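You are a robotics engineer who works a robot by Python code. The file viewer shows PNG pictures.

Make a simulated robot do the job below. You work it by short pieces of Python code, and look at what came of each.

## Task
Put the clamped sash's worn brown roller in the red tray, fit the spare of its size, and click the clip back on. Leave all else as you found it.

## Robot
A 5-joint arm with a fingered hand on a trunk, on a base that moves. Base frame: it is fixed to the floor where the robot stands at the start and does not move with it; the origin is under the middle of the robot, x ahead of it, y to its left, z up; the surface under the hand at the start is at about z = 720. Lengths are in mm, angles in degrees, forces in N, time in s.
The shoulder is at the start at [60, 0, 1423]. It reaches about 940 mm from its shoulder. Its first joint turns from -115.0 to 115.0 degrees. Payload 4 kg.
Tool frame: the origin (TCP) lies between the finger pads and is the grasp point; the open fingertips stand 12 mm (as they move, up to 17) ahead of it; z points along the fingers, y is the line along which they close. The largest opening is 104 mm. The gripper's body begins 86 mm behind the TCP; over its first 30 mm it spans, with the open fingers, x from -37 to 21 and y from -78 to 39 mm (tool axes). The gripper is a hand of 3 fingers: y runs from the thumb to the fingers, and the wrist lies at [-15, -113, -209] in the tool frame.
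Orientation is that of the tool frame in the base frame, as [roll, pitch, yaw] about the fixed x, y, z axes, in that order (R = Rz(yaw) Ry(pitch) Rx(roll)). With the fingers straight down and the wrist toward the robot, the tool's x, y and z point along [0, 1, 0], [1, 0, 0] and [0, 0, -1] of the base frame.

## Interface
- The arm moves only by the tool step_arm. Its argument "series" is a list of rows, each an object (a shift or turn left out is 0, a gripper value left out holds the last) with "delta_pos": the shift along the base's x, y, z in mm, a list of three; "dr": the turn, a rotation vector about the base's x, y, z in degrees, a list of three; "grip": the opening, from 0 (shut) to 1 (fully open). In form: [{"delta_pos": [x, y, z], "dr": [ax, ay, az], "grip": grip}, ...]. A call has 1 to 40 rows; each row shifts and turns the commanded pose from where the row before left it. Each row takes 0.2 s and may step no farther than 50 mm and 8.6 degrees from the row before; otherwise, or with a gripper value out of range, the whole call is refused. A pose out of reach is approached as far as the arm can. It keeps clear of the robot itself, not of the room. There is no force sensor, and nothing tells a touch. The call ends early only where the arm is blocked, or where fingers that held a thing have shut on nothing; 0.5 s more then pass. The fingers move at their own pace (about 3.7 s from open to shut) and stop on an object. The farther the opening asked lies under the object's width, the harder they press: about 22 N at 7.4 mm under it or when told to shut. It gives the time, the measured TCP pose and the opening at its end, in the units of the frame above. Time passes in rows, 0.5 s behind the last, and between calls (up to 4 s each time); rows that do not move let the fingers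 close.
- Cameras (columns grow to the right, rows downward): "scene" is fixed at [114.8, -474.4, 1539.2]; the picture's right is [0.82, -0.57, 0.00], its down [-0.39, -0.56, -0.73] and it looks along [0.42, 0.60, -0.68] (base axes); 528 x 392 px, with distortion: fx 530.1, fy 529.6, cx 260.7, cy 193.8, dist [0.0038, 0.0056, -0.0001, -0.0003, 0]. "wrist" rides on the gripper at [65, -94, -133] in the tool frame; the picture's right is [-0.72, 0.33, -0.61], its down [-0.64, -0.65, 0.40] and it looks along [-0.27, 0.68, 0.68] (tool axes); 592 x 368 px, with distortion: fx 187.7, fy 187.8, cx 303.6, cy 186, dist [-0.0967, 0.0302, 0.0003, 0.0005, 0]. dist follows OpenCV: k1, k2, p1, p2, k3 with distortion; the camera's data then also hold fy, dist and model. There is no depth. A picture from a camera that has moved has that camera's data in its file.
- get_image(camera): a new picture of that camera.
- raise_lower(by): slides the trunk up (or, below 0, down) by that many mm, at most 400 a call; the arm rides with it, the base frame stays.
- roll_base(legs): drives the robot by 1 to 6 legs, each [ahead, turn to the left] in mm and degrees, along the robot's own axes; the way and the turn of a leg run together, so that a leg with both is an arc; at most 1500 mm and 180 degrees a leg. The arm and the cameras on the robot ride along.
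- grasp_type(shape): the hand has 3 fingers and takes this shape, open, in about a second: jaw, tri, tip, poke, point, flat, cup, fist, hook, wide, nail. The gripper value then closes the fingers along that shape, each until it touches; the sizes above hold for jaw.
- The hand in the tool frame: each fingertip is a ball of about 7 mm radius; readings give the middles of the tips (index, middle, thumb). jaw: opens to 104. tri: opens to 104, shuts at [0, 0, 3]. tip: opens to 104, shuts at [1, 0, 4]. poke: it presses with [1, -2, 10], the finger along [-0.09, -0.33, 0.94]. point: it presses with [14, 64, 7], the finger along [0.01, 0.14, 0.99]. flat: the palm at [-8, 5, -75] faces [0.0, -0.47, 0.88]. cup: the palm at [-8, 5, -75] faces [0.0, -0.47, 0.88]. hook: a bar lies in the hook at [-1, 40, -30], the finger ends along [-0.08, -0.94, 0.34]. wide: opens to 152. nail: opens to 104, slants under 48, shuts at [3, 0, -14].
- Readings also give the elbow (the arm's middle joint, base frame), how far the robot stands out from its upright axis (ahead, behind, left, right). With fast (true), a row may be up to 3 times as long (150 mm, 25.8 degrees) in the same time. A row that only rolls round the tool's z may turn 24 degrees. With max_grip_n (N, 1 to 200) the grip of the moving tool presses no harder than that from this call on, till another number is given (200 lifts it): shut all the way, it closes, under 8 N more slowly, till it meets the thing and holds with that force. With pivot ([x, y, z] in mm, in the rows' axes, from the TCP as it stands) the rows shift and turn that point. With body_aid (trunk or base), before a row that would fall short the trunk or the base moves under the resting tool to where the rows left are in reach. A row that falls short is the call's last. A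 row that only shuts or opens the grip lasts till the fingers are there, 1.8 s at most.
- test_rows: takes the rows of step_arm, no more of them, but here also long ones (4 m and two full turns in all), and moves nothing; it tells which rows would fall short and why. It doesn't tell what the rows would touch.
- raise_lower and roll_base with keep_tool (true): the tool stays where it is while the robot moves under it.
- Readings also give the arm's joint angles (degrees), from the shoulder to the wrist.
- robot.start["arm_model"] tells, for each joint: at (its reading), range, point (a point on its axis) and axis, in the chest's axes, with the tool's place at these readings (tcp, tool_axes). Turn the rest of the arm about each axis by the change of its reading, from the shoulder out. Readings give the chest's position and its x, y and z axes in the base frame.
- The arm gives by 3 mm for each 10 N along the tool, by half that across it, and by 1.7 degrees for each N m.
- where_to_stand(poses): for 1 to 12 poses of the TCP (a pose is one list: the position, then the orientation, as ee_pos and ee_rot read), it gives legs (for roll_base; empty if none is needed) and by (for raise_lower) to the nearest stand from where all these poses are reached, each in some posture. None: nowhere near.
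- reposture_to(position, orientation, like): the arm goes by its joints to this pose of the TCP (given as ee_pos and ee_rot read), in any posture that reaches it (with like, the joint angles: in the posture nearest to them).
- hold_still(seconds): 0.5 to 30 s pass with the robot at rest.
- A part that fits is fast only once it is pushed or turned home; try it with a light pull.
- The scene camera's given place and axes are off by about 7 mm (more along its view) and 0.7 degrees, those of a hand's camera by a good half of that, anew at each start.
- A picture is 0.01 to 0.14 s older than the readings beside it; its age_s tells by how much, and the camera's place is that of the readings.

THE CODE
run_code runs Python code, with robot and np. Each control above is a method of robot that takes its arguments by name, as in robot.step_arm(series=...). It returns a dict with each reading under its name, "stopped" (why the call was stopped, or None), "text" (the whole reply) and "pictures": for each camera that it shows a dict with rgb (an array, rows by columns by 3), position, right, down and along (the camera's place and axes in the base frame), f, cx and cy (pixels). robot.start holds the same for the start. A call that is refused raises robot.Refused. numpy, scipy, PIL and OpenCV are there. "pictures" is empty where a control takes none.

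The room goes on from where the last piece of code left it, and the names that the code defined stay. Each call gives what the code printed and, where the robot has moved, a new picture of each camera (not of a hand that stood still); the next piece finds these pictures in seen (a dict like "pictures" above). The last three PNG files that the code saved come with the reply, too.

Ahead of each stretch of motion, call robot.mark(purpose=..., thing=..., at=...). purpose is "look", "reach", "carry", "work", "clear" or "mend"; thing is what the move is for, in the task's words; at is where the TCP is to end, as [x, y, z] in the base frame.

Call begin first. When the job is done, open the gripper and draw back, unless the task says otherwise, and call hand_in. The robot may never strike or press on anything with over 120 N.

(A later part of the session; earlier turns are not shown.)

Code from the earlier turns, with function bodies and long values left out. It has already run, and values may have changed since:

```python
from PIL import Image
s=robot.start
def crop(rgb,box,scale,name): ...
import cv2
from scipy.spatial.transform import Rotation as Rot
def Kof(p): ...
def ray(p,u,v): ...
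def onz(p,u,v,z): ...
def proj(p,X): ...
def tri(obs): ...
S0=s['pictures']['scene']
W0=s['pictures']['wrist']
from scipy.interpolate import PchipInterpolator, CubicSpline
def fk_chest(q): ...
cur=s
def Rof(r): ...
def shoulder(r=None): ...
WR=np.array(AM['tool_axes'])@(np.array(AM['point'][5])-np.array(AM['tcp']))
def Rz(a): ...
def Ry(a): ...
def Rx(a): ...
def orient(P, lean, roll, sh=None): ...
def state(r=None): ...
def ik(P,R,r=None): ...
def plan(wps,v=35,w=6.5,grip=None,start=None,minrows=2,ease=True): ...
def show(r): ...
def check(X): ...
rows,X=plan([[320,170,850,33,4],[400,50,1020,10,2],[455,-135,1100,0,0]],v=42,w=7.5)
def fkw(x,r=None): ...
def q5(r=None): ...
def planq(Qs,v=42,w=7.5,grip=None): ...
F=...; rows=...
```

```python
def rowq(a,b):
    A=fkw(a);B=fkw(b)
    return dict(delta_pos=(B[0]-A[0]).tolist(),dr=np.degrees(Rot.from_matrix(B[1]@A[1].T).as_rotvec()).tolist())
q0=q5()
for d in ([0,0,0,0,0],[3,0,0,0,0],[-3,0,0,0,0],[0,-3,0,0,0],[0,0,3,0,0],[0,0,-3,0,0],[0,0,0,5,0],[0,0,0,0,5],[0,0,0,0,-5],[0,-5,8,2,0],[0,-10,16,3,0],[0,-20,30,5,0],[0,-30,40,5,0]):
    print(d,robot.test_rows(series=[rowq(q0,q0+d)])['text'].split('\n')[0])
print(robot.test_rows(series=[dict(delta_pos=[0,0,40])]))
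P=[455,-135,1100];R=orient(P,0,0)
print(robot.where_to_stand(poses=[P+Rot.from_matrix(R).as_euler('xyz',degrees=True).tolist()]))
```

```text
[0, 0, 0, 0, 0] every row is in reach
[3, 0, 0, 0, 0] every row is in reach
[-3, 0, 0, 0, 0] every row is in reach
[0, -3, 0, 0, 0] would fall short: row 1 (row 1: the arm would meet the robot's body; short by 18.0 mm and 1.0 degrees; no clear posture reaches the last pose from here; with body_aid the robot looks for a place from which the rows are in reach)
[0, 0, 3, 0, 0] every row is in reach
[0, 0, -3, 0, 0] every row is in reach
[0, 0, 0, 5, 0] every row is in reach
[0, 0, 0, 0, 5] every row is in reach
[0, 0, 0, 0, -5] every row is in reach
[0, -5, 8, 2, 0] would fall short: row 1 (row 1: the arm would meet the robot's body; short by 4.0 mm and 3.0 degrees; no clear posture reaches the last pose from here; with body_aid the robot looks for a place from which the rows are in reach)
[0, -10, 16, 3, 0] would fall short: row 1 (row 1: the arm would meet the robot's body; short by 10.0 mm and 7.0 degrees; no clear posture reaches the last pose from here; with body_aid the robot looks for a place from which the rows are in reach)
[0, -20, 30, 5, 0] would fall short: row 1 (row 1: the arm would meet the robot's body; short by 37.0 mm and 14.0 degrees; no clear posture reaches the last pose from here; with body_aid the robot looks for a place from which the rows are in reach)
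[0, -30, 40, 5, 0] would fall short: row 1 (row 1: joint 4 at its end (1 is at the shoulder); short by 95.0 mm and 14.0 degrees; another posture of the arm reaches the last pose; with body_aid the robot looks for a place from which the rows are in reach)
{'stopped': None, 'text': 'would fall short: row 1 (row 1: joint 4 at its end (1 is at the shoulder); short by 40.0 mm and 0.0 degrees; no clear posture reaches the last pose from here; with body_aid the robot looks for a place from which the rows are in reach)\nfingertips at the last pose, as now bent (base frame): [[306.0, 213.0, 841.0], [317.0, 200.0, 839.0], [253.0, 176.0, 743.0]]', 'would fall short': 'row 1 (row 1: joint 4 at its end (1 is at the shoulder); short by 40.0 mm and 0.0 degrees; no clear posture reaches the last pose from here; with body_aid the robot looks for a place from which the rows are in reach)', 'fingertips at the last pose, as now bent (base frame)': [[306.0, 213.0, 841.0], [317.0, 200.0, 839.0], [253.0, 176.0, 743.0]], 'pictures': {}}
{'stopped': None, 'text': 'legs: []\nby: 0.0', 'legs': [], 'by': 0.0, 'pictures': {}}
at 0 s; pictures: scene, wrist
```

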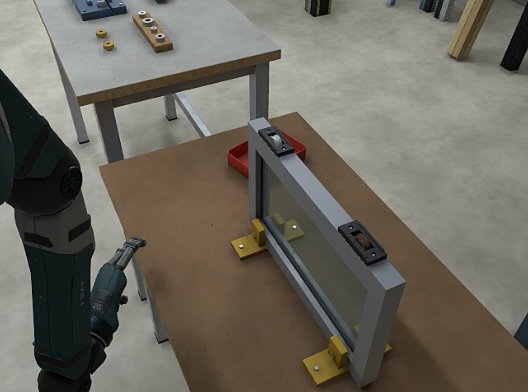

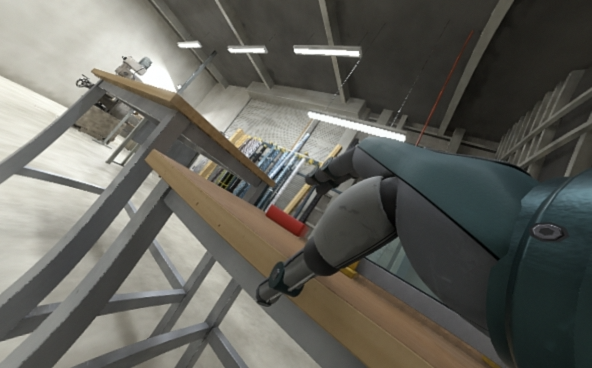

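```python
def tq(Q,n=4):
    W=[q0]+[np.array(x,float) for x in Q];L=[q0]
    for a,b in zip(W,W[1:]): L+=list(np.linspace(a,b,n+1)[1:])
    return robot.test_rows(series=[rowq(a,b) for a,b in zip(L,L[1:])])['text'].split('\n')[0][:190]
for d in ([10,0,0,0,0],[20,0,0,0,0],[37,0,0,0,0],[-10,0,0,0,0],[-20,0,0,0,0],[10,-5,8,2,0],[20,-10,16,3,0],[37,-10,16,3,0],[37,-25,40,5,0],[-10,-5,8,2,0],[-20,-10,16,3,0],[-20,-25,40,5,0],[0,-10,16,15,0],[0,0,15,0,0],[0,-10,30,10,0]):
    print(d,tq([q0+d]))
```

```text
[10, 0, 0, 0, 0] would fall short: row 4 (row 4: the arm would meet the robot's body; short by 10.0 mm and 2.0 degrees; no clear posture reaches the last pose from here; with body_aid the robot looks for a p
[20, 0, 0, 0, 0] would fall short: row 2, 3, 4 (row 2: the arm would meet the robot's body; short by 10.0 mm and 2.0 degrees; no clear posture reaches the last pose from here; with body_aid the robot looks f
[37, 0, 0, 0, 0] would fall short: row 1, 2, 3, 4 (row 1: the arm would meet the robot's body; short by 7.0 mm and 1.0 degrees; no clear posture reaches the last pose from here; it does with the base -200.0 
[-10, 0, 0, 0, 0] every row is in reach
[-20, 0, 0, 0, 0] every row is in reach
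[10, -5, 8, 2, 0] would fall short: row 2, 3, 4 (row 2: the arm would meet the robot's body; short by 13.0 mm and 3.0 degrees; no clear posture reaches the last pose from here; with body_aid the robot looks f
[20, -10, 16, 3, 0] would fall short: row 1, 2, 3, 4 (row 1: the arm would meet the robot's body; short by 15.0 mm and 3.0 degrees; no clear posture reaches the last pose from here; with body_aid the robot look
[37, -10, 16, 3, 0] would fall short: row 1, 2, 3, 4 (row 1: the arm would meet the robot's body; short by 31.0 mm and 6.0 degrees; no clear posture reaches the last pose from here; it does with the base -100.0
[37, -25, 40, 5, 0] would fall short: row 1, 2, 3, 4 (row 1: the arm would meet the robot's body; short by 40.0 mm and 8.0 degrees; another posture of the arm reaches the last pose; with body_aid the robot look
[-10, -5, 8, 2, 0] would fall short: row 4 (row 4: the arm would meet the robot's body; short by 8.0 mm and 2.0 degrees; no clear posture reaches the last pose from here; with body_aid the robot looks for a pl
[-20, -10, 16, 3, 0] would fall short: row 2, 3, 4 (row 2: the arm would meet the robot's body; short by 11.0 mm and 2.0 degrees; no clear posture reaches the last pose from here; with body_aid the robot looks f
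[-20, -25, 40, 5, 0] would fall short: row 1, 2, 3, 4 (row 1: the arm would meet the robot's body; short by 19.0 mm and 5.0 degrees; no clear posture reaches the last pose from here; with body_aid the robot look
[0, -10, 16, 15, 0] would fall short: row 1, 2, 3, 4 (row 1: the arm would meet the robot's body; short by 5.0 mm and 2.0 degrees; no clear posture reaches the last pose from here; with body_aid the robot looks
[0, 0, 15, 0, 0] every row is in reach
[0, -10, 30, 10, 0] would fall short: row 1, 2, 3, 4 (row 1: the arm would meet the robot's body; short by 9.0 mm and 3.0 degrees; no clear posture reaches the last pose from here; with body_aid the robot looks
at 0 s; pictures: scene, wrist
```

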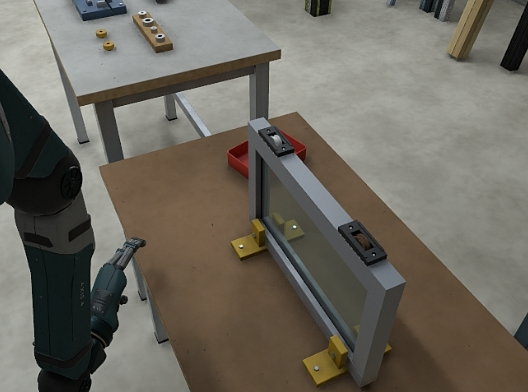

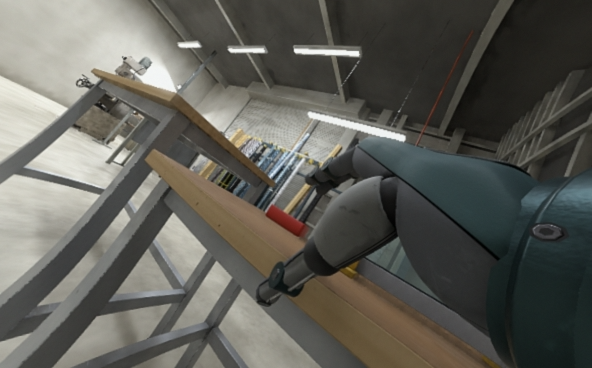

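```python
def cls(q):
    t=robot.test_rows(series=[rowq(q0,np.array(q,float))])['text']
    return 'OK ' if 'every row' in t else ('alt' if 'another posture' in t else ('trk' if 'no clear posture' not in t else ' - '))
print('      ',*['%3d'%a for a in range(-110,111,15)])
for j2,j4,j6 in ((154,60,-105),(148,53,-110),(145,58,-110),(140,66,-110),(135,74,-108),(130,80,-105),(120,92,-100),(110,104,-98),(100,115,-95),(90,125,-90),(75,135,-80),(60,140,-60)):
    print('%3d   '%j2,*[cls([a,j2,j4,j6,5]) for a in range(-110,111,15)])
```

```text
-110 -95 -80 -65 -50 -35 -20  -5  10  25  40  55  70  85 100
154    trk trk trk trk trk  -   -   -   -   -   -   -   -   -   - 
148     -   -  alt OK  OK  OK   -   -   -   -  alt alt  -   -   - 
145     -   -  OK  OK  OK   -   -   -   -   -   -   -   -   -   - 
140     -   -  alt OK   -   -   -   -   -   -   -   -   -   -   - 
135     -   -  alt alt trk  -   -   -   -   -   -   -   -   -   - 
130     -   -  trk trk  -  trk trk trk trk trk trk trk trk trk trk
120     -  trk alt trk trk alt alt alt alt alt trk trk alt alt alt
110     -  trk trk trk alt alt alt alt alt alt alt alt alt alt alt
100     -  alt alt alt alt alt alt alt alt alt alt alt alt alt alt
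 90     -  alt alt alt alt alt alt alt alt alt alt alt alt alt alt
 75     -  trk trk trk alt alt alt alt alt alt alt alt alt alt alt
 60     -  trk trk trk alt alt alt alt alt alt alt alt alt alt alt
at 0 s; pictures: scene, wrist
```

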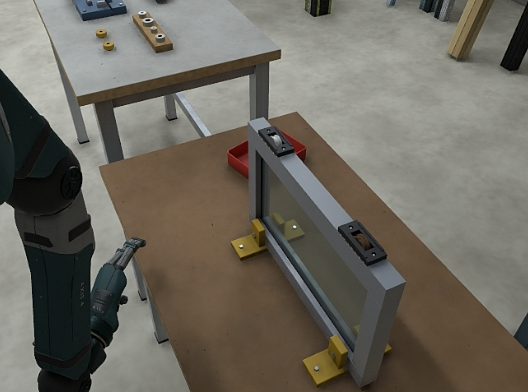

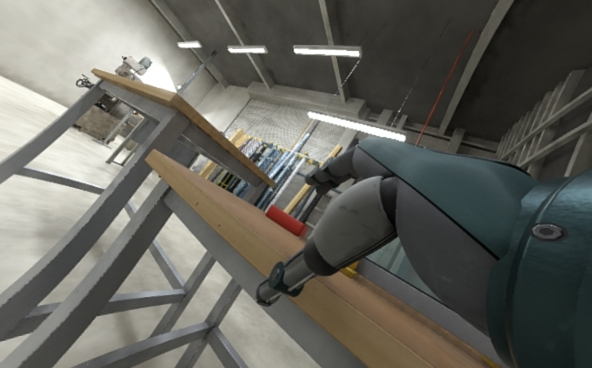

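```python
import re,time
def tq(Q,step=4):
    W=[q0]+[np.array(x,float) for x in Q];L=[q0]
    for a,b in zip(W,W[1:]): L+=list(np.linspace(a,b,int(np.ceil(np.abs(b-a)[:2].max()/step+1e-6))+1)[1:])
    t=robot.test_rows(series=[rowq(a,b) for a,b in zip(L,L[1:])])['text'].split('\n')[0]
    m=re.search(r'\(row (\d+): ([^;]*);([^;]*)',t)
    return 'OK' if not m else (L[int(m.group(1))],m.group(2),m.group(3),t.split('(')[0][17:],len(L)-1)
t0=time.time()
for a in (-50,-57,-65,-72,-80,-88):
    for e in ((105,110,-100),(105,85,-100),(105,130,-100)):
        print(a,e,tq([[a,147,54,-112,5],[a,*e,5]]))
print(time.time()-t0)
```

```text
-50 (105, 110, -100) (array([ -50.  ,  139.36,   64.18, -109.82,    5.  ]), "the arm would meet the robot's body", ' short by 10.0 mm and 2.0 degrees', ' row 6, 7, 8, 9, 10, 11, 12, 13, 14, 15 ', 15)
-50 (105, 85, -100) (array([ -50.  ,  139.36,   59.64, -109.82,    5.  ]), "the arm would meet the robot's body", ' short by 24.0 mm and 0.0 degrees', ' row 6, 7, 8, 9, 10, 11, 12, 13, 14, 15 ', 15)
-50 (105, 130, -100) (array([ -50.  ,  139.36,   67.82, -109.82,    5.  ]), "the arm would meet the robot's body", ' short by 3.0 mm and 4.0 degrees', ' row 6, 7, 8, 9, 10, 11, 12, 13, 14, 15 ', 15)
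-57 (105, 110, -100) (array([ -57.  ,  135.55,   69.27, -108.73,    5.  ]), "the arm would meet the robot's body", ' short by 11.0 mm and 2.0 degrees', ' row 8, 9, 10, 11, 12, 13, 14, 15, 16 ', 16)
-57 (105, 85, -100) (array([ -57.  ,  135.55,   62.45, -108.73,    5.  ]), "the arm would meet the robot's body", ' short by 27.0 mm and 0.0 degrees', ' row 8, 9, 10, 11, 12, 13, 14, 15, 16 ', 16)
-57 (105, 130, -100) (array([ -57.  ,  135.55,   74.73, -108.73,    5.  ]), "the arm would meet the robot's body", ' short by 6.0 mm and 4.0 degrees', ' row 8, 9, 10, 11, 12, 13, 14, 15, 16 ', 16)
-65 (105, 110, -100) (array([ -65.  ,  131.73,   74.36, -107.64,    5.  ]), "the arm would meet the robot's body", ' short by 8.0 mm and 2.0 degrees', ' row 11, 12, 13, 14, 15, 16, 17, 18 ', 18)
-65 (105, 85, -100) (array([ -65.  ,  131.73,   65.27, -107.64,    5.  ]), "the arm would meet the robot's body", ' short by 20.0 mm and 0.0 degrees', ' row 11, 12, 13, 14, 15, 16, 17, 18 ', 18)
-65 (105, 130, -100) (array([ -65.  ,  131.73,   81.64, -107.64,    5.  ]), "the arm would meet the robot's body", ' short by 7.0 mm and 3.0 degrees', ' row 11, 12, 13, 14, 15, 16, 17, 18 ', 18)
-72 (105, 110, -100) (array([ -72.  ,  127.91,   79.45, -106.55,    5.  ]), "the arm would meet the robot's body", ' short by 10.0 mm and 2.0 degrees', ' row 14, 15, 16, 17, 18, 19, 20 ', 20)
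-72 (105, 85, -100) (array([ -72.  ,  127.91,   68.09, -106.55,    5.  ]), "the arm would meet the robot's body", ' short by 23.0 mm and 0.0 degrees', ' row 14, 15, 16, 17, 18, 19, 20 ', 20)
-72 (105, 130, -100) (array([ -72.  ,  127.91,   88.55, -106.55,    5.  ]), "the arm would meet the robot's body", ' short by 11.0 mm and 4.0 degrees', ' row 14, 15, 16, 17, 18, 19, 20 ', 20)
-80 (105, 110, -100) (array([ -80.  ,  127.91,   79.45, -106.55,    5.  ]), "the arm would meet the robot's body", ' short by 11.0 mm and 2.0 degrees', ' row 16, 17, 18, 19, 20, 21, 22 ', 22)
-80 (105, 85, -100) (array([ -80.  ,  131.73,   65.27, -107.64,    5.  ]), "the arm would meet the robot's body", ' short by 3.0 mm and 0.0 degrees', ' row 15, 16, 17, 18, 19, 20, 21, 22 ', 22)
-80 (105, 130, -100) (array([ -80.  ,  127.91,   88.55, -106.55,    5.  ]), "the arm would meet the robot's body", ' short by 13.0 mm and 4.0 degrees', ' row 16, 17, 18, 19, 20, 21, 22 ', 22)
-88 (105, 110, -100) (array([ -88.  ,  131.73,   74.36, -107.64,    5.  ]), "the arm would meet the robot's body", ' short by 4.0 mm and 1.0 degrees', ' row 17, 18, 19, 20, 21, 22, 23, 24 ', 24)
-88 (105, 85, -100) (array([ -88.  ,  131.73,   65.27, -107.64,    5.  ]), "the arm would meet the robot's body", ' short by 8.0 mm and 0.0 degrees', ' row 17, 18, 19, 20, 21, 22, 23, 24 ', 24)
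-88 (105, 130, -100) (array([ -88.  ,  127.91,   88.55, -106.55,    5.  ]), "the arm would meet the robot's body", ' short by 12.0 mm and 4.0 degrees', ' row 18, 19, 20, 21, 22, 23, 24 ', 24)
4.250797510147095
at 0 s; pictures: scene, wrist
```

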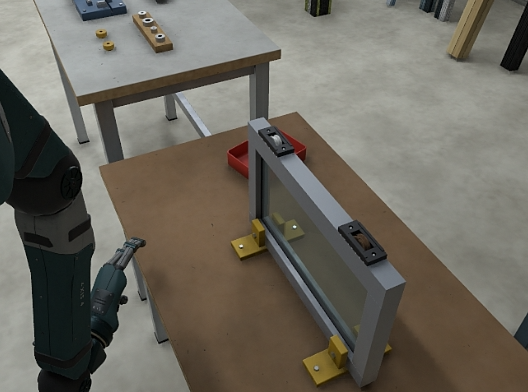

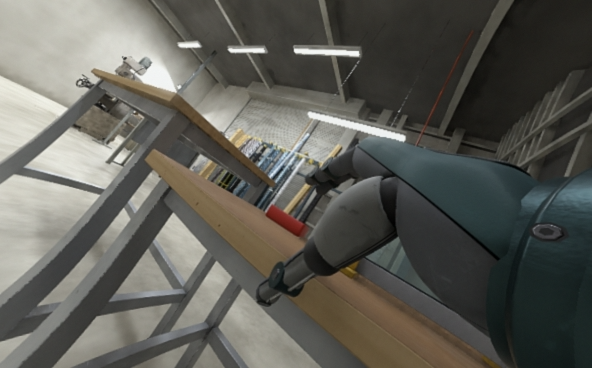

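```python
for a in (-74,-76,-78,-84,-92,-96,-100,-104,-108,-111):
    print(a,tq([[a,147,48,-105,5],[a,110,100,-100,5]],step=4.5))
for j2,j4 in ((150,45),(152,42),(154,40),(154.8,38),(152,50),(154,48)):
    print(j2,j4,tq([[-37,j2,j4,-108,5],[60,j2,j4,-108,5]],step=4))
print(robot.test_rows(series=[rowq(q0,np.array([-35,130,80,-105,5.]))])['text'])
print(robot.test_rows(series=[rowq(q0,np.array([-25,100,115,-95,5.]))])['text'])
print([m for m in dir(robot) if not m.startswith('_')])
```

```text
-74 (array([ -74.  ,  126.44,   76.89, -102.22,    5.  ]), "the arm would meet the robot's body", ' short by 13.0 mm and 2.0 degrees', ' row 14, 15, 16, 17, 18 ', 18)
-76 (array([ -76.  ,  130.56,   71.11, -102.78,    5.  ]), "the arm would meet the robot's body", ' short by 4.0 mm and 1.0 degrees', ' row 13, 14, 15, 16, 17, 18 ', 18)
-78 (array([ -78.  ,  130.56,   71.11, -102.78,    5.  ]), "the arm would meet the robot's body", ' short by 4.0 mm and 1.0 degrees', ' row 14, 15, 16, 17, 18, 19 ', 19)
-84 (array([ -84.  ,  130.56,   71.11, -102.78,    5.  ]), "the arm would meet the robot's body", ' short by 6.0 mm and 1.0 degrees', ' row 15, 16, 17, 18, 19, 20 ', 20)
-92 (array([ -92.  ,  130.56,   71.11, -102.78,    5.  ]), "the arm would meet the robot's body", ' short by 7.0 mm and 1.0 degrees', ' row 17, 18, 19, 20, 21, 22 ', 22)
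-96 (array([ -96.,  147.,   48., -105.,    5.]), "the arm would meet the robot's body", ' short by 23.0 mm and 4.0 degrees', ' row 14, 18, 19, 20, 21, 22, 23 ', 23)
-100 (array([ -95.52,  147.1 ,   48.34, -105.73,    5.06]), "the arm would meet the robot's body", ' short by 23.0 mm and 4.0 degrees', ' row 13, 14, 18, 19, 20, 21, 22, 23 ', 23)
-104 (array([ -95.11,  147.19,   48.63, -106.36,    5.11]), "the arm would meet the robot's body", ' short by 23.0 mm and 4.0 degrees', ' row 13, 14, 15, 18, 20, 21, 22, 23, 24 ', 24)
-108 (array([ -94.74,  147.26,   48.88, -106.91,    5.15]), "the arm would meet the robot's body", ' short by 22.0 mm and 4.0 degrees', ' row 13, 14, 15, 16, 18, 21, 22, 23, 24, 25 ', 25)
-111 (array([ -93.66,  147.33,   49.11, -107.4 ,    5.19]), "the arm would meet the robot's body", ' short by 17.0 mm and 3.0 degrees', ' row 13, 14, 15, 16, 17, 19, 22, 23, 24, 25, 26 ', 26)
150 45 (array([ -37.,  150.,   45., -108.,    5.]), "the arm would meet the robot's body", ' short by 8.0 mm and 0.0 degrees', ' row 1, 3, 4, 5, 6, 7, 8, 9, 10, 11, 12, 13, 14, 15, 16, 17, 18, 19, 20, 21, 22, 23, 24, 25, 26 ', 26)
152 42 (array([ -37.,  152.,   42., -108.,    5.]), "the arm would meet the robot's body", ' short by 20.0 mm and 1.0 degrees', ' row 1, 5, 6, 7, 8, 9, 10, 11, 12, 13, 14, 15, 16, 17, 18, 19, 20, 21, 22, 23, 24, 25, 26 ', 26)
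154 40 (array([ -37.15,  151.2 ,   46.35, -111.6 ,    5.4 ]), "the arm would meet the robot's body", ' short by 9.0 mm and 0.0 degrees', ' row 1, 2, 6, 7, 8, 9, 10, 11, 12, 13, 14, 15, 16, 17, 18, 19, 20, 21, 22, 23, 24, 25, 26, 27 ', 27)
154.8 38 (array([ -37.15,  151.6 ,   45.35, -111.6 ,    5.4 ]), "the arm would meet the robot's body", ' short by 9.0 mm and 0.0 degrees', ' row 1, 2, 3, 4, 5, 6, 7, 8, 9, 10, 11, 12, 13, 14, 15, 16, 17, 18, 19, 20, 21, 22, 23, 24, 25, 26, 27 ', 27)
152 50 (array([ -37.,  152.,   50., -108.,    5.]), "the arm would meet the robot's body", ' short by 35.0 mm and 6.0 degrees', ' row 1, 2, 3, 4, 5, 6, 7, 8, 9, 10, 11, 12, 13, 14, 15, 16, 17, 18, 19, 20, 21, 22, 23, 24, 25, 26 ', 26)
154 48 (array([ -37.15,  151.2 ,   50.35, -111.6 ,    5.4 ]), "the arm would meet the robot's body", ' short by 19.0 mm and 3.0 degrees', ' row 1, 2, 3, 4, 5, 6, 7, 8, 9, 10, 11, 12, 13, 14, 15, 16, 17, 18, 19, 20, 21, 22, 23, 24, 25, 26, 27 ', 27)
would fall short: row 1 (row 1: the arm would meet the robot's body; short by 22.0 mm and 18.0 degrees; the last pose is in reach with the trunk moved by -100.0 mm; with body_aid the robot looks for a place from which the rows are in reach)
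fingertips at the last pose, as now bent (base frame): [[341.0, 222.0, 790.0], [352.0, 208.0, 789.0], [264.0, 170.0, 719.0]]
would fall short: row 1 (row 1: joint 4 at its end (1 is at the shoulder); short by 143.0 mm and 36.0 degrees; another posture of the arm reaches the last pose; with body_aid the robot looks for a place from which the rows are in reach)
fingertips at the last pose, as now bent (base frame): [[411.0, 186.0, 888.0], [419.0, 171.0, 886.0], [312.0, 142.0, 843.0]]
['Refused', 'start']
at 0 s; pictures: scene, wrist
```

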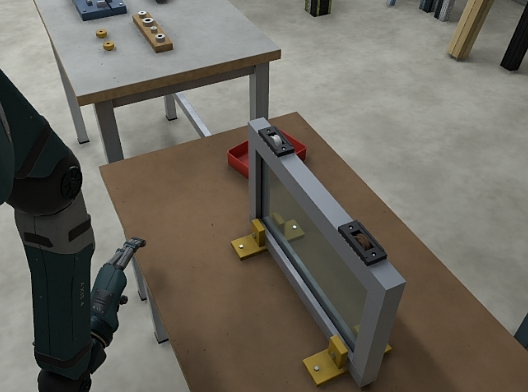

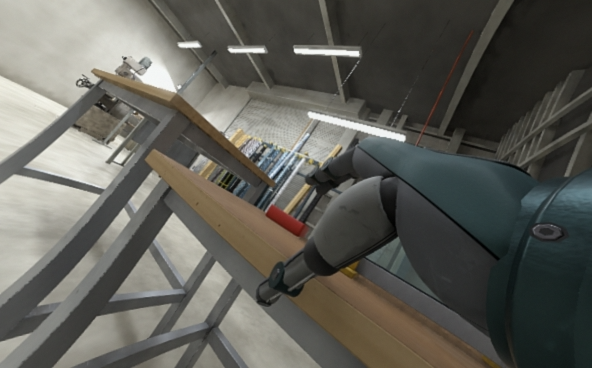

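```python
t0=time.time()
print('      ',*['%3d'%a for a in range(-80,111,15)])
for j2 in (125,115,105,95,85,75,65,55,45,35,25,15,5):
    j4=min(135,190-j2) ; j6=143-j2-j4
    print('%3d   '%j2,*[cls([a,j2,j4,j6,0]) for a in range(-80,111,15)])
print(time.time()-t0)
for n,uv in dict(roller=(362,241.5),s1=(350.8,227.5),s2=(373.7,254.3)).items(): print(n,onz(S0,*uv,1005))
for uv in ((227.5,152),(305.7,147),(279,129),(247,141)): print(onz(S0,*uv,755))
```

```text
-80 -65 -50 -35 -20  -5  10  25  40  55  70  85 100
125    trk trk trk trk trk alt alt trk trk trk trk trk trk
115    trk trk trk alt alt alt alt alt alt alt alt alt alt
105    alt alt alt alt alt alt alt alt alt alt alt alt alt
 95    alt alt alt alt alt alt alt alt alt alt alt alt alt
 85    alt alt alt alt alt alt alt alt alt alt alt alt alt
 75    alt alt alt alt alt alt alt alt alt alt alt alt alt
 65    alt alt alt alt alt alt alt alt alt alt alt alt alt
 55    alt alt alt alt alt alt alt alt alt alt alt alt alt
 45    alt alt alt alt alt alt alt alt alt alt alt alt alt
 35    alt alt alt alt alt alt alt alt alt alt alt alt alt
 25    alt alt alt alt alt alt alt alt alt alt alt alt alt
 15    alt alt alt alt alt alt alt alt alt alt alt alt alt
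  5    alt alt alt alt alt alt alt alt alt alt alt alt alt
23.971399068832397
roller [ 502.09 -156.76 1005.  ]
s1 [ 507.21 -128.56 1005.  ]
s2 [ 499.22 -182.38 1005.  ]
[616.48 386.46 755.  ]
[781.38 295.55 755.  ]
[772.06 391.52 755.  ]
[678.57 395.96 755.  ]
at 0 s; pictures: scene, wrist
```

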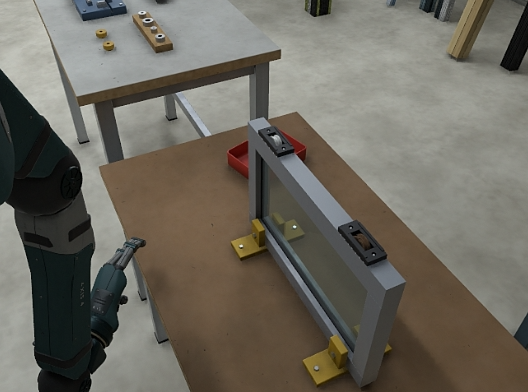

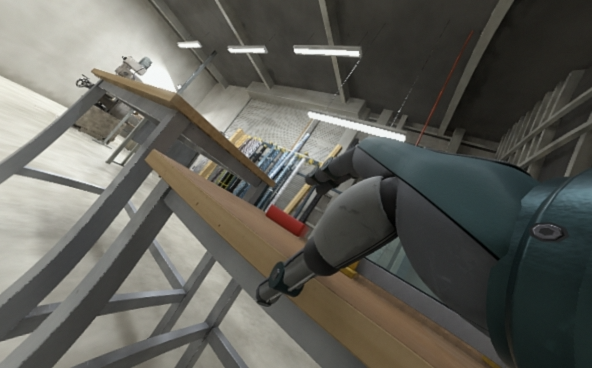

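```python
robot.mark(purpose="reach",thing="clip of the worn brown roller",at=[230,195,1100])
cur=robot.roll_base(legs=[[-190,0]]);show(cur)
pics={'W0':W0,'S0':S0}
print(cur['stands out'],list(cur['pictures']))
if cur['pictures']: pics['W1']=cur['pictures'].get('wrist');pics['S1']=cur['pictures'].get('scene')
sh=shoulder();az=np.radians(28)
P=np.array([sh[0]+420*np.cos(az),sh[1]+420*np.sin(az),1100]);R=orient(P,0,0);q,_=ik(P,R);print(P,q)
for t in np.linspace(0,1,8): print(fkw(q5()*(1-t)+q*t)[0])
try:
    cur=robot.reposture_to(position=P.tolist(),orientation=Rot.from_matrix(R).as_euler('xyz',degrees=True).tolist(),like=[q[0],q[1],0,q[2],0,q[3],q[4]]);show(cur)
except robot.Refused as e: print('refused',e)
```

```text
t 1.4 pos [87.6, 191.7, 754.1] rot [122.7, -5.7, 127.7] w 103.7 stopped None q [-37.3, 148.4, 0.0, 52.6, 0.0, -115.2, 5.7] base [-190.5, -0.0, -0.1] chest [-194.0, 0.2, 1422.5] tips [[5.9, 58.6, 2.8], [-10.5, 60.2, 3.7], [0.2, -59.1, 1.9]]
[328.0, 286.0, 326.0, 326.0] []
[ 236.84  197.18 1100.  ] [-25.97  39.7  136.55 -33.15   0.06]
[ 87.74 191.11 753.76]
[169.61 239.24 765.41]
[237.01 271.18 798.25]
[285.12 285.95 847.91]
[310.34 283.89 908.98]
[310.6  266.56 975.41]
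[ 285.6   236.54 1041.03]
[ 236.83  197.2  1100.  ]
refused it found no way there; nothing moved
at 1 s; pictures: scene, wrist
```

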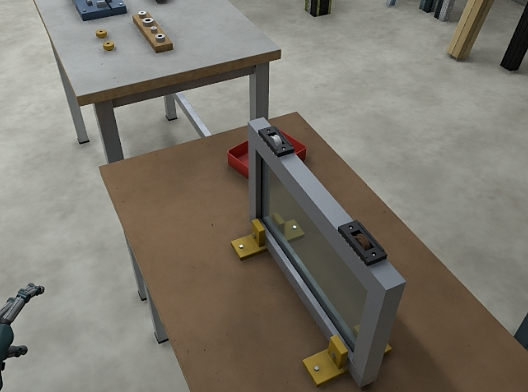

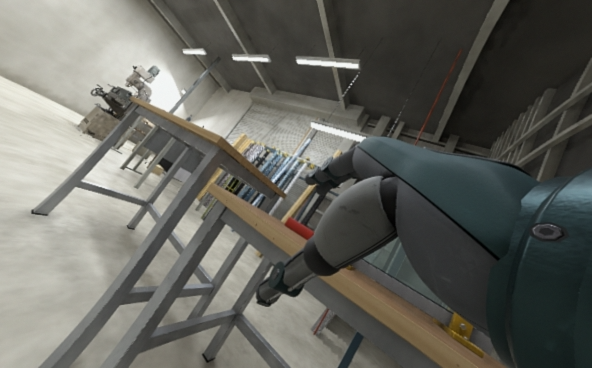

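```python
pics['W1']=seen['wrist'];pics['S1']=seen['scene']
q0=q5()
done=False
for q in ([-35,75,130,-70,3],[-60,70,125,-60,0],[-75,80,120,-65,0],[-40,100,105,-95,5],[-75,100,105,-95,5],[0,100,105,-95,5],[-100,100,105,-95,5]):
    P,R=fkw(q);t0=time.time()
    try:
        robot.mark(purpose="reach",thing="clip of the worn brown roller",at=P.tolist())
        cur=robot.reposture_to(position=P.tolist(),orientation=Rot.from_matrix(R).as_euler('xyz',degrees=True).tolist());show(cur);done=True;break
    except robot.Refused as e: print(q,P,'refused',e,time.time()-t0)
```

```text
[-35, 75, 130, -70, 3] [155.15 222.43 947.13] refused it found no way there; nothing moved 0.8271827697753906
[-60, 70, 125, -60, 0] [ 62.67 369.13 960.54] refused it found no way there; nothing moved 0.8592514991760254
[-75, 80, 120, -65, 0] [-44.97 386.43 907.65] refused it found no way there; nothing moved 0.8981871604919434
[-40, 100, 105, -95, 5] [178.31 284.74 878.16] refused it found no way there; nothing moved 1.204470157623291
[-75, 100, 105, -95, 5] [-41.27 411.65 877.66] refused it found no way there; nothing moved 0.8988566398620605
[0, 100, 105, -95, 5] [288.57  18.18 878.42] refused it found no way there; nothing moved 0.8605027198791504
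[-100, 100, 105, -95, 5] [-223.82  411.74  877.24] refused it found no way there; nothing moved 0.9564812183380127
at 1 s; pictures: scene, wrist
```

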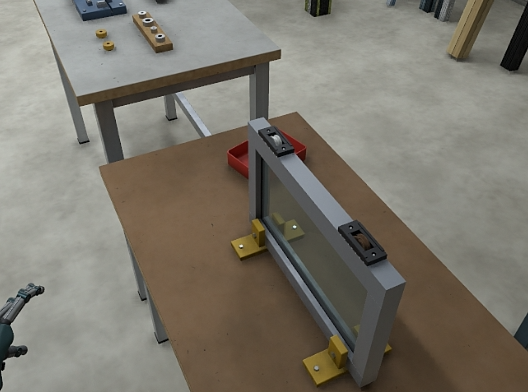

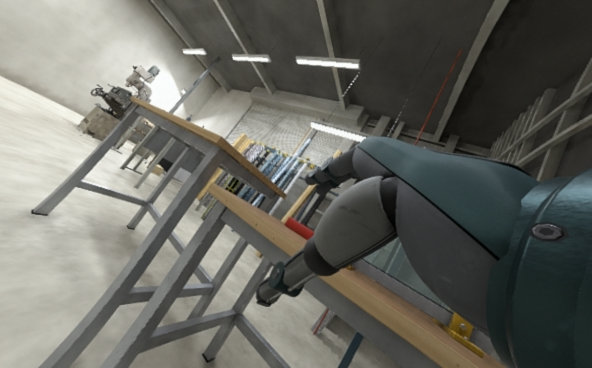

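```python
im=np.array(Image.fromarray(S0['rgb']).resize((528*3,392*3),Image.LANCZOS));im=np.clip((im/255.)**0.55*255,0,255).astype(np.uint8)
im=np.ascontiguousarray(np.pad(im[:,:600],((0,0),(600,0),(0,0))))
_,_,pts=fk_chest(s['joint angles'])
for p in pts:
    u,v=proj(S0,p+s['chest position'])[0];cv2.circle(im,(int(u*3+600),int(v*3)),6,(255,0,0),-1);print(p,u,v)
Image.fromarray(im).save('a.png')
A=list(range(-111,112,10))
print('      ',*['%4d'%a for a in A])
for j2 in (152,148,144,140,136,132,128,124,120,116,112,108):
    j4=190-j2+4; j6=-95
    print('%3d   '%j2,*[' '+cls([a,j2,j4,j6,0]) for a in A])
```

```text
[ 60.   -0.2 -99.9] -150.96675571849522 82.56637157049184
[60.  -0.2  0.1] -235.9326526355257 -55.5596677423417
[102.43  32.21 -86.68] -104.06252900751667 36.07608202088352
[ 176.1    88.35 -308.55] 40.27096031266743 172.0353369284781
[ 171.35   84.71 -427.85] 62.206825553295914 240.72414844987435
[ 102.35   32.15 -652.9 ] 67.15130988161835 378.1767870821993
[ 157.86   74.44 -647.9 ] 90.49275388729424 338.64816786507424
       -111 -101  -91  -81  -71  -61  -51  -41  -31  -21  -11   -1    9   19   29   39   49   59   69   79   89   99  109
152      -    -   trk  trk  trk  trk   -    -    -    -    -    -    -   trk   -    -    -    -    -    -   trk   -    - 
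148      -    -   alt  alt  alt  OK   OK   OK    -    -    -    -    -    -    -   alt  alt  alt   -    -    -    -    - 
144      -    -   alt  alt  alt  alt  OK   trk  trk  trk  trk  trk  trk  trk  trk  trk   -   trk  trk  trk  trk  trk  trk
140      -   alt  alt  alt  alt  alt   -   trk  trk  trk  trk  trk  trk  trk  trk  trk  trk  trk  trk  trk  trk  trk  trk
136     alt  alt  alt  alt  alt  trk  trk  trk  trk  trk  trk  trk  trk  trk  trk  trk  trk  trk  trk  trk  trk  trk  trk
132     alt  alt  trk  trk  alt  trk  trk  trk  trk  trk  trk  trk  trk  trk  trk  trk  trk  trk  trk  trk  trk  trk  trk
128     trk  trk  trk  trk  trk  trk  trk  trk  trk  trk  trk  trk  trk  trk  trk  trk  trk  trk  trk  trk  trk  trk  trk
124     trk  trk  trk  trk  trk  trk  trk  trk  trk  alt  alt  alt  alt  alt  trk  trk  trk  trk  trk  alt  alt  alt  trk
120     trk  alt  trk  alt  trk  trk  trk  trk  alt  alt  alt  alt  alt  alt  alt  trk  trk  alt  alt  alt  alt  alt  alt
116      -   trk  trk  trk  trk  trk  trk  alt  alt  alt  alt  alt  alt  alt  alt  alt  alt  alt  alt  alt  alt  alt  alt
112      -   trk  trk  trk  trk  trk  alt  alt  alt  alt  alt  alt  alt  alt  alt  alt  alt  alt  alt  alt  alt  alt  alt
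108      -   trk  alt  trk  trk  trk  alt  alt  alt  alt  alt  alt  alt  alt  alt  alt  alt  alt  alt  alt  alt  alt  alt
at 1 s; pictures: scene, wrist, a.png
```

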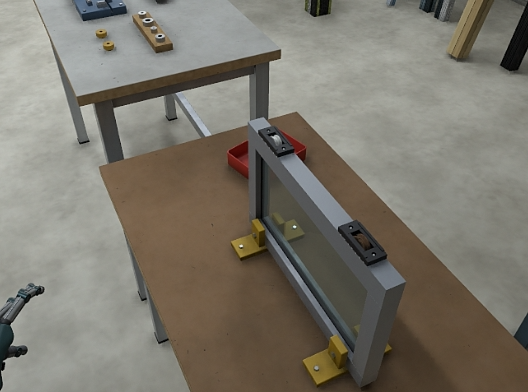

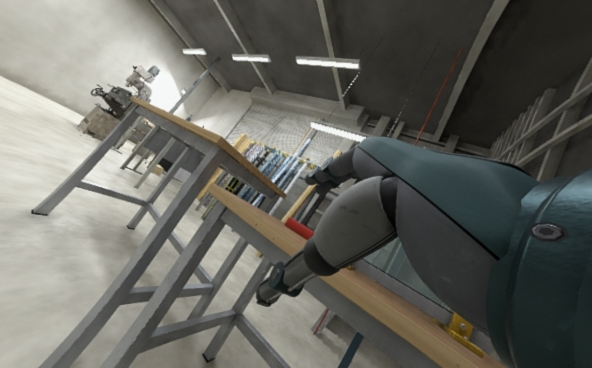

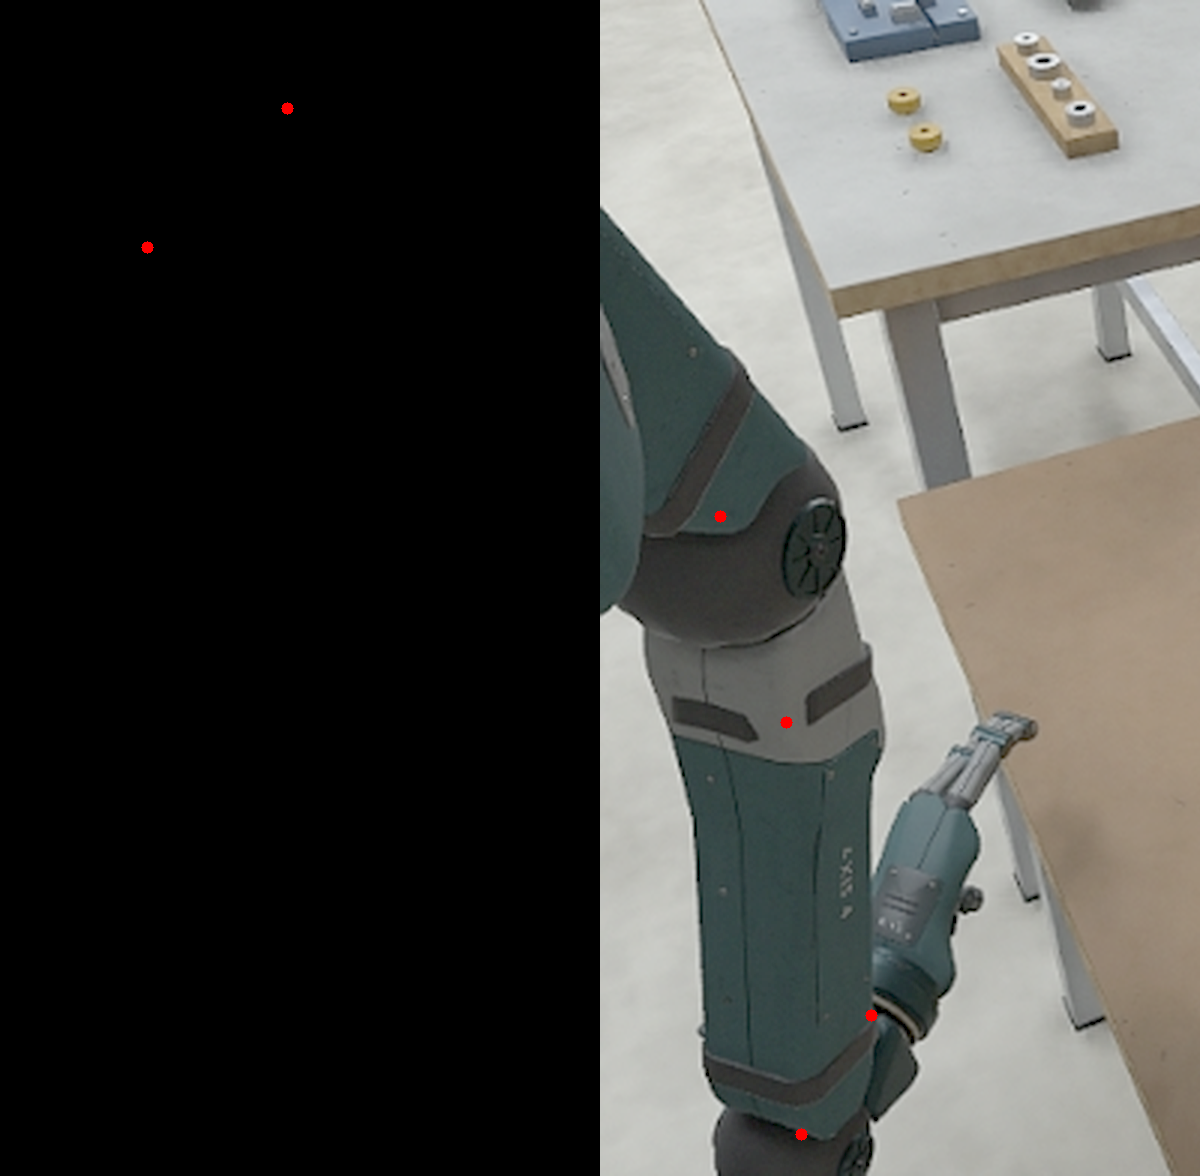

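```python
A=list(range(-111,-54,3));MAP={}
print('      ',*['%4d'%a for a in A])
for j2 in range(136,101,-2):
    j4=190-j2+4; j6=-95
    for a in A: MAP[a,j2]=cls([a,j2,j4,j6,0])
    print('%3d   '%j2,*['   o' if MAP[a,j2] in('alt','OK ') else '   #' for a in A])
```

```text
-111 -108 -105 -102  -99  -96  -93  -90  -87  -84  -81  -78  -75  -72  -69  -66  -63  -60  -57
136       o    o    o    o    o    o    o    o    o    o    o    o    o    o    o    o    o    #    #
134       o    o    o    o    o    o    o    o    o    o    o    o    o    o    o    o    #    #    #
132       o    o    o    o    #    #    #    #    #    #    #    o    o    o    o    #    #    #    #
130       #    #    #    #    #    #    #    #    #    #    #    #    #    #    #    #    #    #    #
128       #    #    #    #    #    #    #    #    #    #    #    #    #    #    #    #    #    #    #
126       #    #    #    #    #    #    #    #    #    #    #    #    #    #    #    #    #    #    #
124       #    #    #    #    #    #    #    #    #    #    #    #    #    #    #    #    #    #    #
122       #    #    #    #    #    #    #    #    #    #    #    #    #    #    #    #    #    #    #
120       #    #    o    o    o    #    #    #    #    #    o    o    o    #    #    #    #    #    #
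118       #    #    #    #    #    #    #    #    #    #    #    #    #    #    #    #    #    #    #
116       #    #    #    #    #    #    #    #    #    #    #    #    #    #    #    #    #    #    #
114       #    #    #    #    #    #    #    #    #    #    #    #    #    #    #    #    #    #    #
112       #    #    #    #    #    #    #    #    #    #    #    #    #    #    #    #    #    #    #
110       #    #    #    #    #    #    #    #    #    #    #    #    #    #    #    #    #    #    #
108       #    #    #    #    #    #    o    o    o    #    #    #    #    #    #    #    #    #    o
106       #    #    o    o    o    o    o    o    o    o    o    o    o    o    o    #    #    o    o
104       #    #    o    o    o    o    o    o    o    o    o    o    o    o    o    o    o    o    o
102       #    #    o    o    o    o    o    o    o    o    o    o    o    o    o    o    o    o    o
at 1 s; pictures: scene, wrist
```

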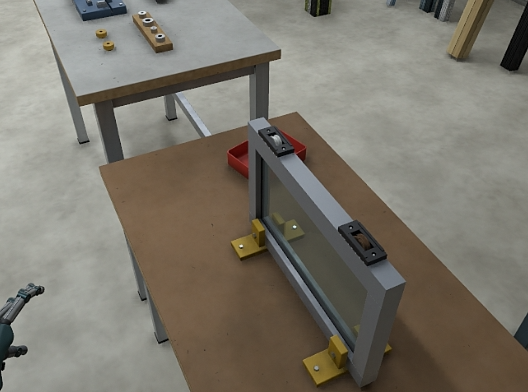

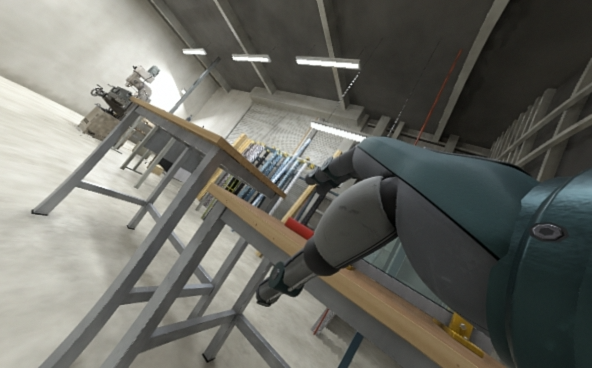

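```python
rows,F=planq([[-33,112,100,-102,4]],v=14,w=3)
print(len(rows),F[-1][0])
robot.mark(purpose="reach",thing="clip of the worn brown roller",at=F[-1][0].tolist())
cur=robot.step_arm(series=rows);print(cur['text'])
```

```text
11 [154.6  207.49 828.41]
time: 2.2
ee_pos: [94.7, 192.3, 753.9]
ee_rot: [124.0, -5.8, 127.5]
gripper_width: 103.6
shape: jaw
fingertips: [[5.9, 58.6, 2.8], [-10.5, 60.2, 3.7], [0.2, -59.1, 1.9]]
joint angles: [-37.1, 146.9, 0.0, 54.5, 0.0, -114.5, 5.9]
elbow: [-8.0, 95.5, 1117.2]
out of reach, approached as far as the arm can: row 2 (row 2: the arm would meet the robot's body; short by 8.0 mm and 2.0 degrees)
joints allow a turn about the tool's z of: [0.0, 0.0]
trunk travel left (down, up): [-936.0, 54.0]
robot x, y, heading: [-190.6, -0.0, -0.1]
stands out: [335.0, 286.0, 326.0, 326.0]
chest position: [-190.8, -0.6, 1422.7]
chest axes: [[1.0, 0.0, 0.0005], [0.0, 1.0, -0.0001], [-0.0005, 0.0001, 1.0]]
at 2 s; pictures: scene, wrist
```

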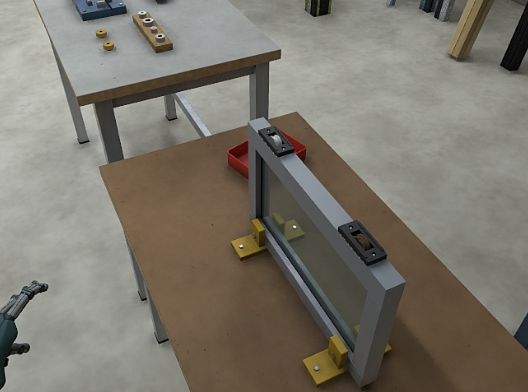

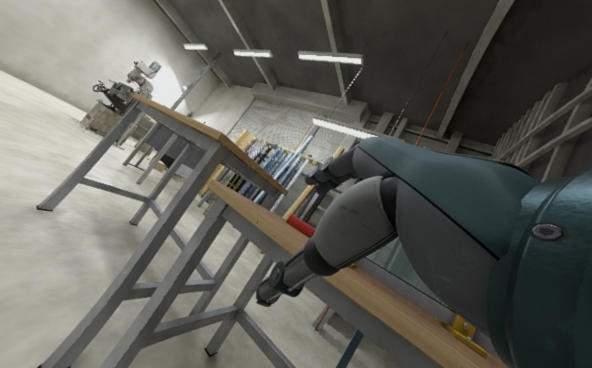

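```python
rows,F=planq([[-40,147,42,-80,2]],v=35,w=6)
t=robot.test_rows(series=rows)['text'];print(len(rows),F[-1][0],t)
if 'every row' in t:
    robot.mark(purpose="reach",thing="clip of the worn brown roller",at=F[-1][0].tolist())
    cur=robot.step_arm(series=rows);show(cur)
    cur=robot.raise_lower(by=-160,keep_tool=True);print(cur['text'])
```

```text
6 [124.21 234.24 652.34] every row is in reach
fingertips at the last pose, as now bent (base frame): [[159.0, 270.0, 682.0], [171.0, 258.0, 682.0], [86.0, 205.0, 618.0]]
t 3.8 pos [123.8, 234.4, 652.7] rot [145.9, -1.7, 129.4] w 103.6 stopped None q [-40.0, 147.3, 0.0, 41.6, 0.0, -80.1, 1.8] base [-190.5, -0.0, -0.1] chest [-190.2, 0.5, 1424.0] tips [[5.9, 58.6, 2.8], [-10.5, 60.2, 3.7], [0.2, -59.1, 1.9]]
time: 4.2
ee_pos: [124.0, 234.7, 652.7]
ee_rot: [145.9, -1.7, 129.3]
gripper_width: 103.6
shape: jaw
fingertips: [[5.9, 58.6, 2.8], [-10.5, 60.2, 3.7], [0.2, -59.1, 1.9]]
joint angles: [-40.0, 147.2, 0.0, 41.8, 0.0, -80.0, 1.8]
elbow: [-16.8, 97.6, 1118.3]
out of reach, approached as far as the arm can: row 1
trunk travel left (down, up): [-934.0, 56.0]
robot x, y, heading: [-190.5, -0.0, -0.1]
stands out: [373.0, 286.0, 326.0, 326.0]
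chest position: [-190.1, 0.6, 1424.0]
chest axes: [[1.0, 0.0, 0.0], [0.0, 1.0, -0.0001], [0.0, 0.0001, 1.0]]
at 4 s; pictures: scene, wrist
```

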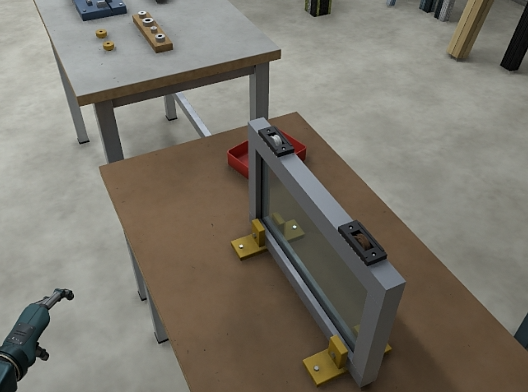

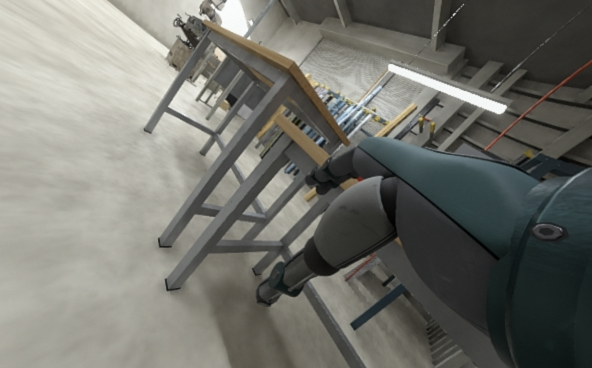

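```python
pics['W2']=seen['wrist']
q0=q5()
def tl(L,**k):
    L=[q0]+[np.array(x,float) for x in L];rows=[rowq(a,b) for a,b in zip(L,L[1:])]
    sz=[(round(np.linalg.norm(r['delta_pos'])),round(np.linalg.norm(r['dr']),1)) for r in rows]
    return [(a,float(b)) for a,b in sz],robot.test_rows(series=rows,**k)['text'].split('\n')[0][:150]
print(tl([[-39,147,33,-70,2],[-38,147,25,-62,2],[-37,147,17,-54,2],[-35,119,72,-76,2],[-33,108,88,-80,2],[-30,98,102,-83,2]]))
print(tl([[-37,118,88,-92,2],[-33,106,102,-90,2]]))
print(tl([[-37,133,64,-85,2],[-35,118,85,-88,2],[-33,106,100,-88,2],[-30,96,112,-88,2]]))
print(tl([[-80,147,42,-80,2],[-80,134,60,-85,2],[-79,120,80,-90,2],[-80,106,100,-90,2],[-70,96,112,-88,2]]))
```

```text
([(56, 1.5), (51, 1.0), (51, 1.0), (84, 5.4), (59, 2.2), (63, 3.2)], "would fall short: row 1, 2, 3, 4, 5, 6 (row 1: the arm would meet the robot's body; short by 48.0 mm and 2.0 degrees; another posture of the arm reach")
([(119, 5.9), (61, 5.7)], "would fall short: row 1, 2 (row 1: the arm would meet the robot's body; short by 119.0 mm and 6.0 degrees; another posture of the arm reaches the last")
([(48, 4.3), (68, 3.6), (61, 3.6), (58, 3.6)], "would fall short: row 1, 2, 3, 4 (row 1: the arm would meet the robot's body; short by 49.0 mm and 4.0 degrees; another posture of the arm reaches the")
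([(237, 39.9), (56, 0.0), (67, 1.4), (63, 6.1), (83, 10.8)], "would fall short: row 3, 4, 5 (row 3: the arm would meet the robot's body; short by 66.0 mm and 2.0 degrees; another posture of the arm reaches the la")
at 4 s; pictures: scene, wrist
```

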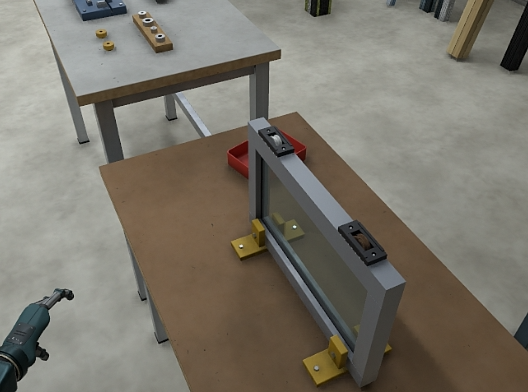

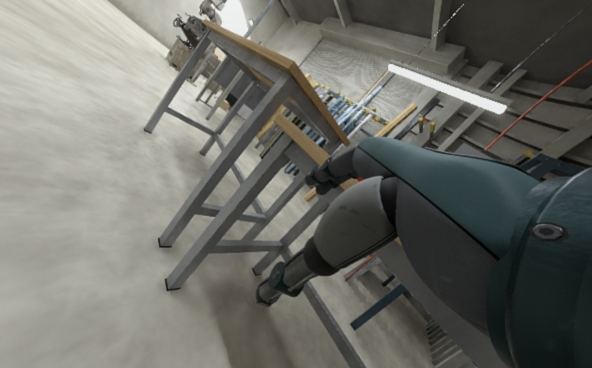

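```python
def tq(Q,step=4,**k):
    W=[q0]+[np.array(x,float) for x in Q];L=[q0]
    for a,b in zip(W,W[1:]): L+=list(np.linspace(a,b,int(np.ceil((np.abs(b-a)*[.5,1,.5,.3,.2]).max()/step+1e-6))+1)[1:])
    t=robot.test_rows(series=[rowq(a,b) for a,b in zip(L,L[1:])],**k)['text'].split('\n')[0]
    m=re.search(r'\(row (\d+): ([^;]*);([^;]*)',t)
    return 'OK' if not m else (L[int(m.group(1))],m.group(2),m.group(3),t.split('(')[0][17:],len(L)-1)
print(tq([[-60,143,42,-80,2],[-60,143,14,-60,2]]))
print(tq([[-60,143,42,-80,2],[-60,143,100,-100,2]]))
print(tq([[-45,147,42,-80,2],[-45,147,14,-60,2]]))
for j4 in (20,40,60):
    print(j4,tq([[-72,140,j4,-80,2],[-72,100,j4,-60,2]]))
    print(j4,tq([[-50,145,j4,-80,2],[-50,100,j4,-60,2]]))
print(tq([[-50,153,35,-80,2],[-50,154,20,-80,2],[50,154,20,-60,2]]))
print(tq([[-60,143,42,-80,2],[-110,140,42,-80,2],[-110,100,80,-80,2]]))
```

```text
OK
(array([-60. , 143. ,  85.5, -95. ,   2. ]), "the arm would meet the robot's body", ' short by 27.0 mm and 2.0 degrees', ' row 9, 10, 11 ', 11)
(array([-45., 147.,  14., -60.,   2.]), "the arm would meet the robot's body", ' short by 42.0 mm and 2.0 degrees', ' row 5 ', 5)
20 (array([-72.  , 132.73,  20.  , -76.36,   2.  ]), "the arm would meet the robot's body", ' short by 17.0 mm and 1.0 degrees', ' row 7, 8, 9, 10, 11, 12, 13, 14, 15, 16 ', 16)
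20 (array([-43.33, 146.47,  34.53, -80.  ,   1.87]), "the arm would meet the robot's body", ' short by 52.0 mm and 5.0 degrees', ' row 1, 2, 3, 4, 5, 6, 7, 8, 9, 10, 11, 12, 13, 14, 15 ', 15)
40 (array([-72.  , 129.09,  40.  , -74.55,   2.  ]), "the arm would meet the robot's body", ' short by 47.0 mm and 2.0 degrees', ' row 8, 9, 10, 11, 12, 13, 14, 15, 16 ', 16)
40 (array([-50.  , 141.25,  40.  , -78.33,   2.  ]), "the arm would meet the robot's body", ' short by 32.0 mm and 1.0 degrees', ' row 3, 4, 5, 6, 7, 8, 9, 10, 11, 12, 13, 14 ', 14)
60 (array([-72.  , 129.09,  60.  , -74.55,   2.  ]), "the arm would meet the robot's body", ' short by 43.0 mm and 2.0 degrees', ' row 8, 9, 10, 11, 12, 13, 14, 15, 16 ', 16)
60 (array([-50.  , 141.25,  60.  , -78.33,   2.  ]), "the arm would meet the robot's body", ' short by 26.0 mm and 1.0 degrees', ' row 4, 5, 6, 7, 8, 9, 10, 11, 12, 13, 14, 15 ', 15)
(array([-45. , 150.1,  38.4, -80. ,   1.9]), "the arm would meet the robot's body", ' short by 20.0 mm and 3.0 degrees', ' row 1, 2, 3, 4, 5, 6, 7, 8, 9, 10, 11, 12, 13, 14, 15, 16, 17 ', 17)
(array([-110.  ,  129.09,   52.36,  -80.  ,    2.  ]), "the arm would meet the robot's body", ' short by 22.0 mm and 0.0 degrees', ' row 13, 14, 15, 16, 17, 18, 19, 20, 21 ', 21)
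at 4 s; pictures: scene, wrist
```

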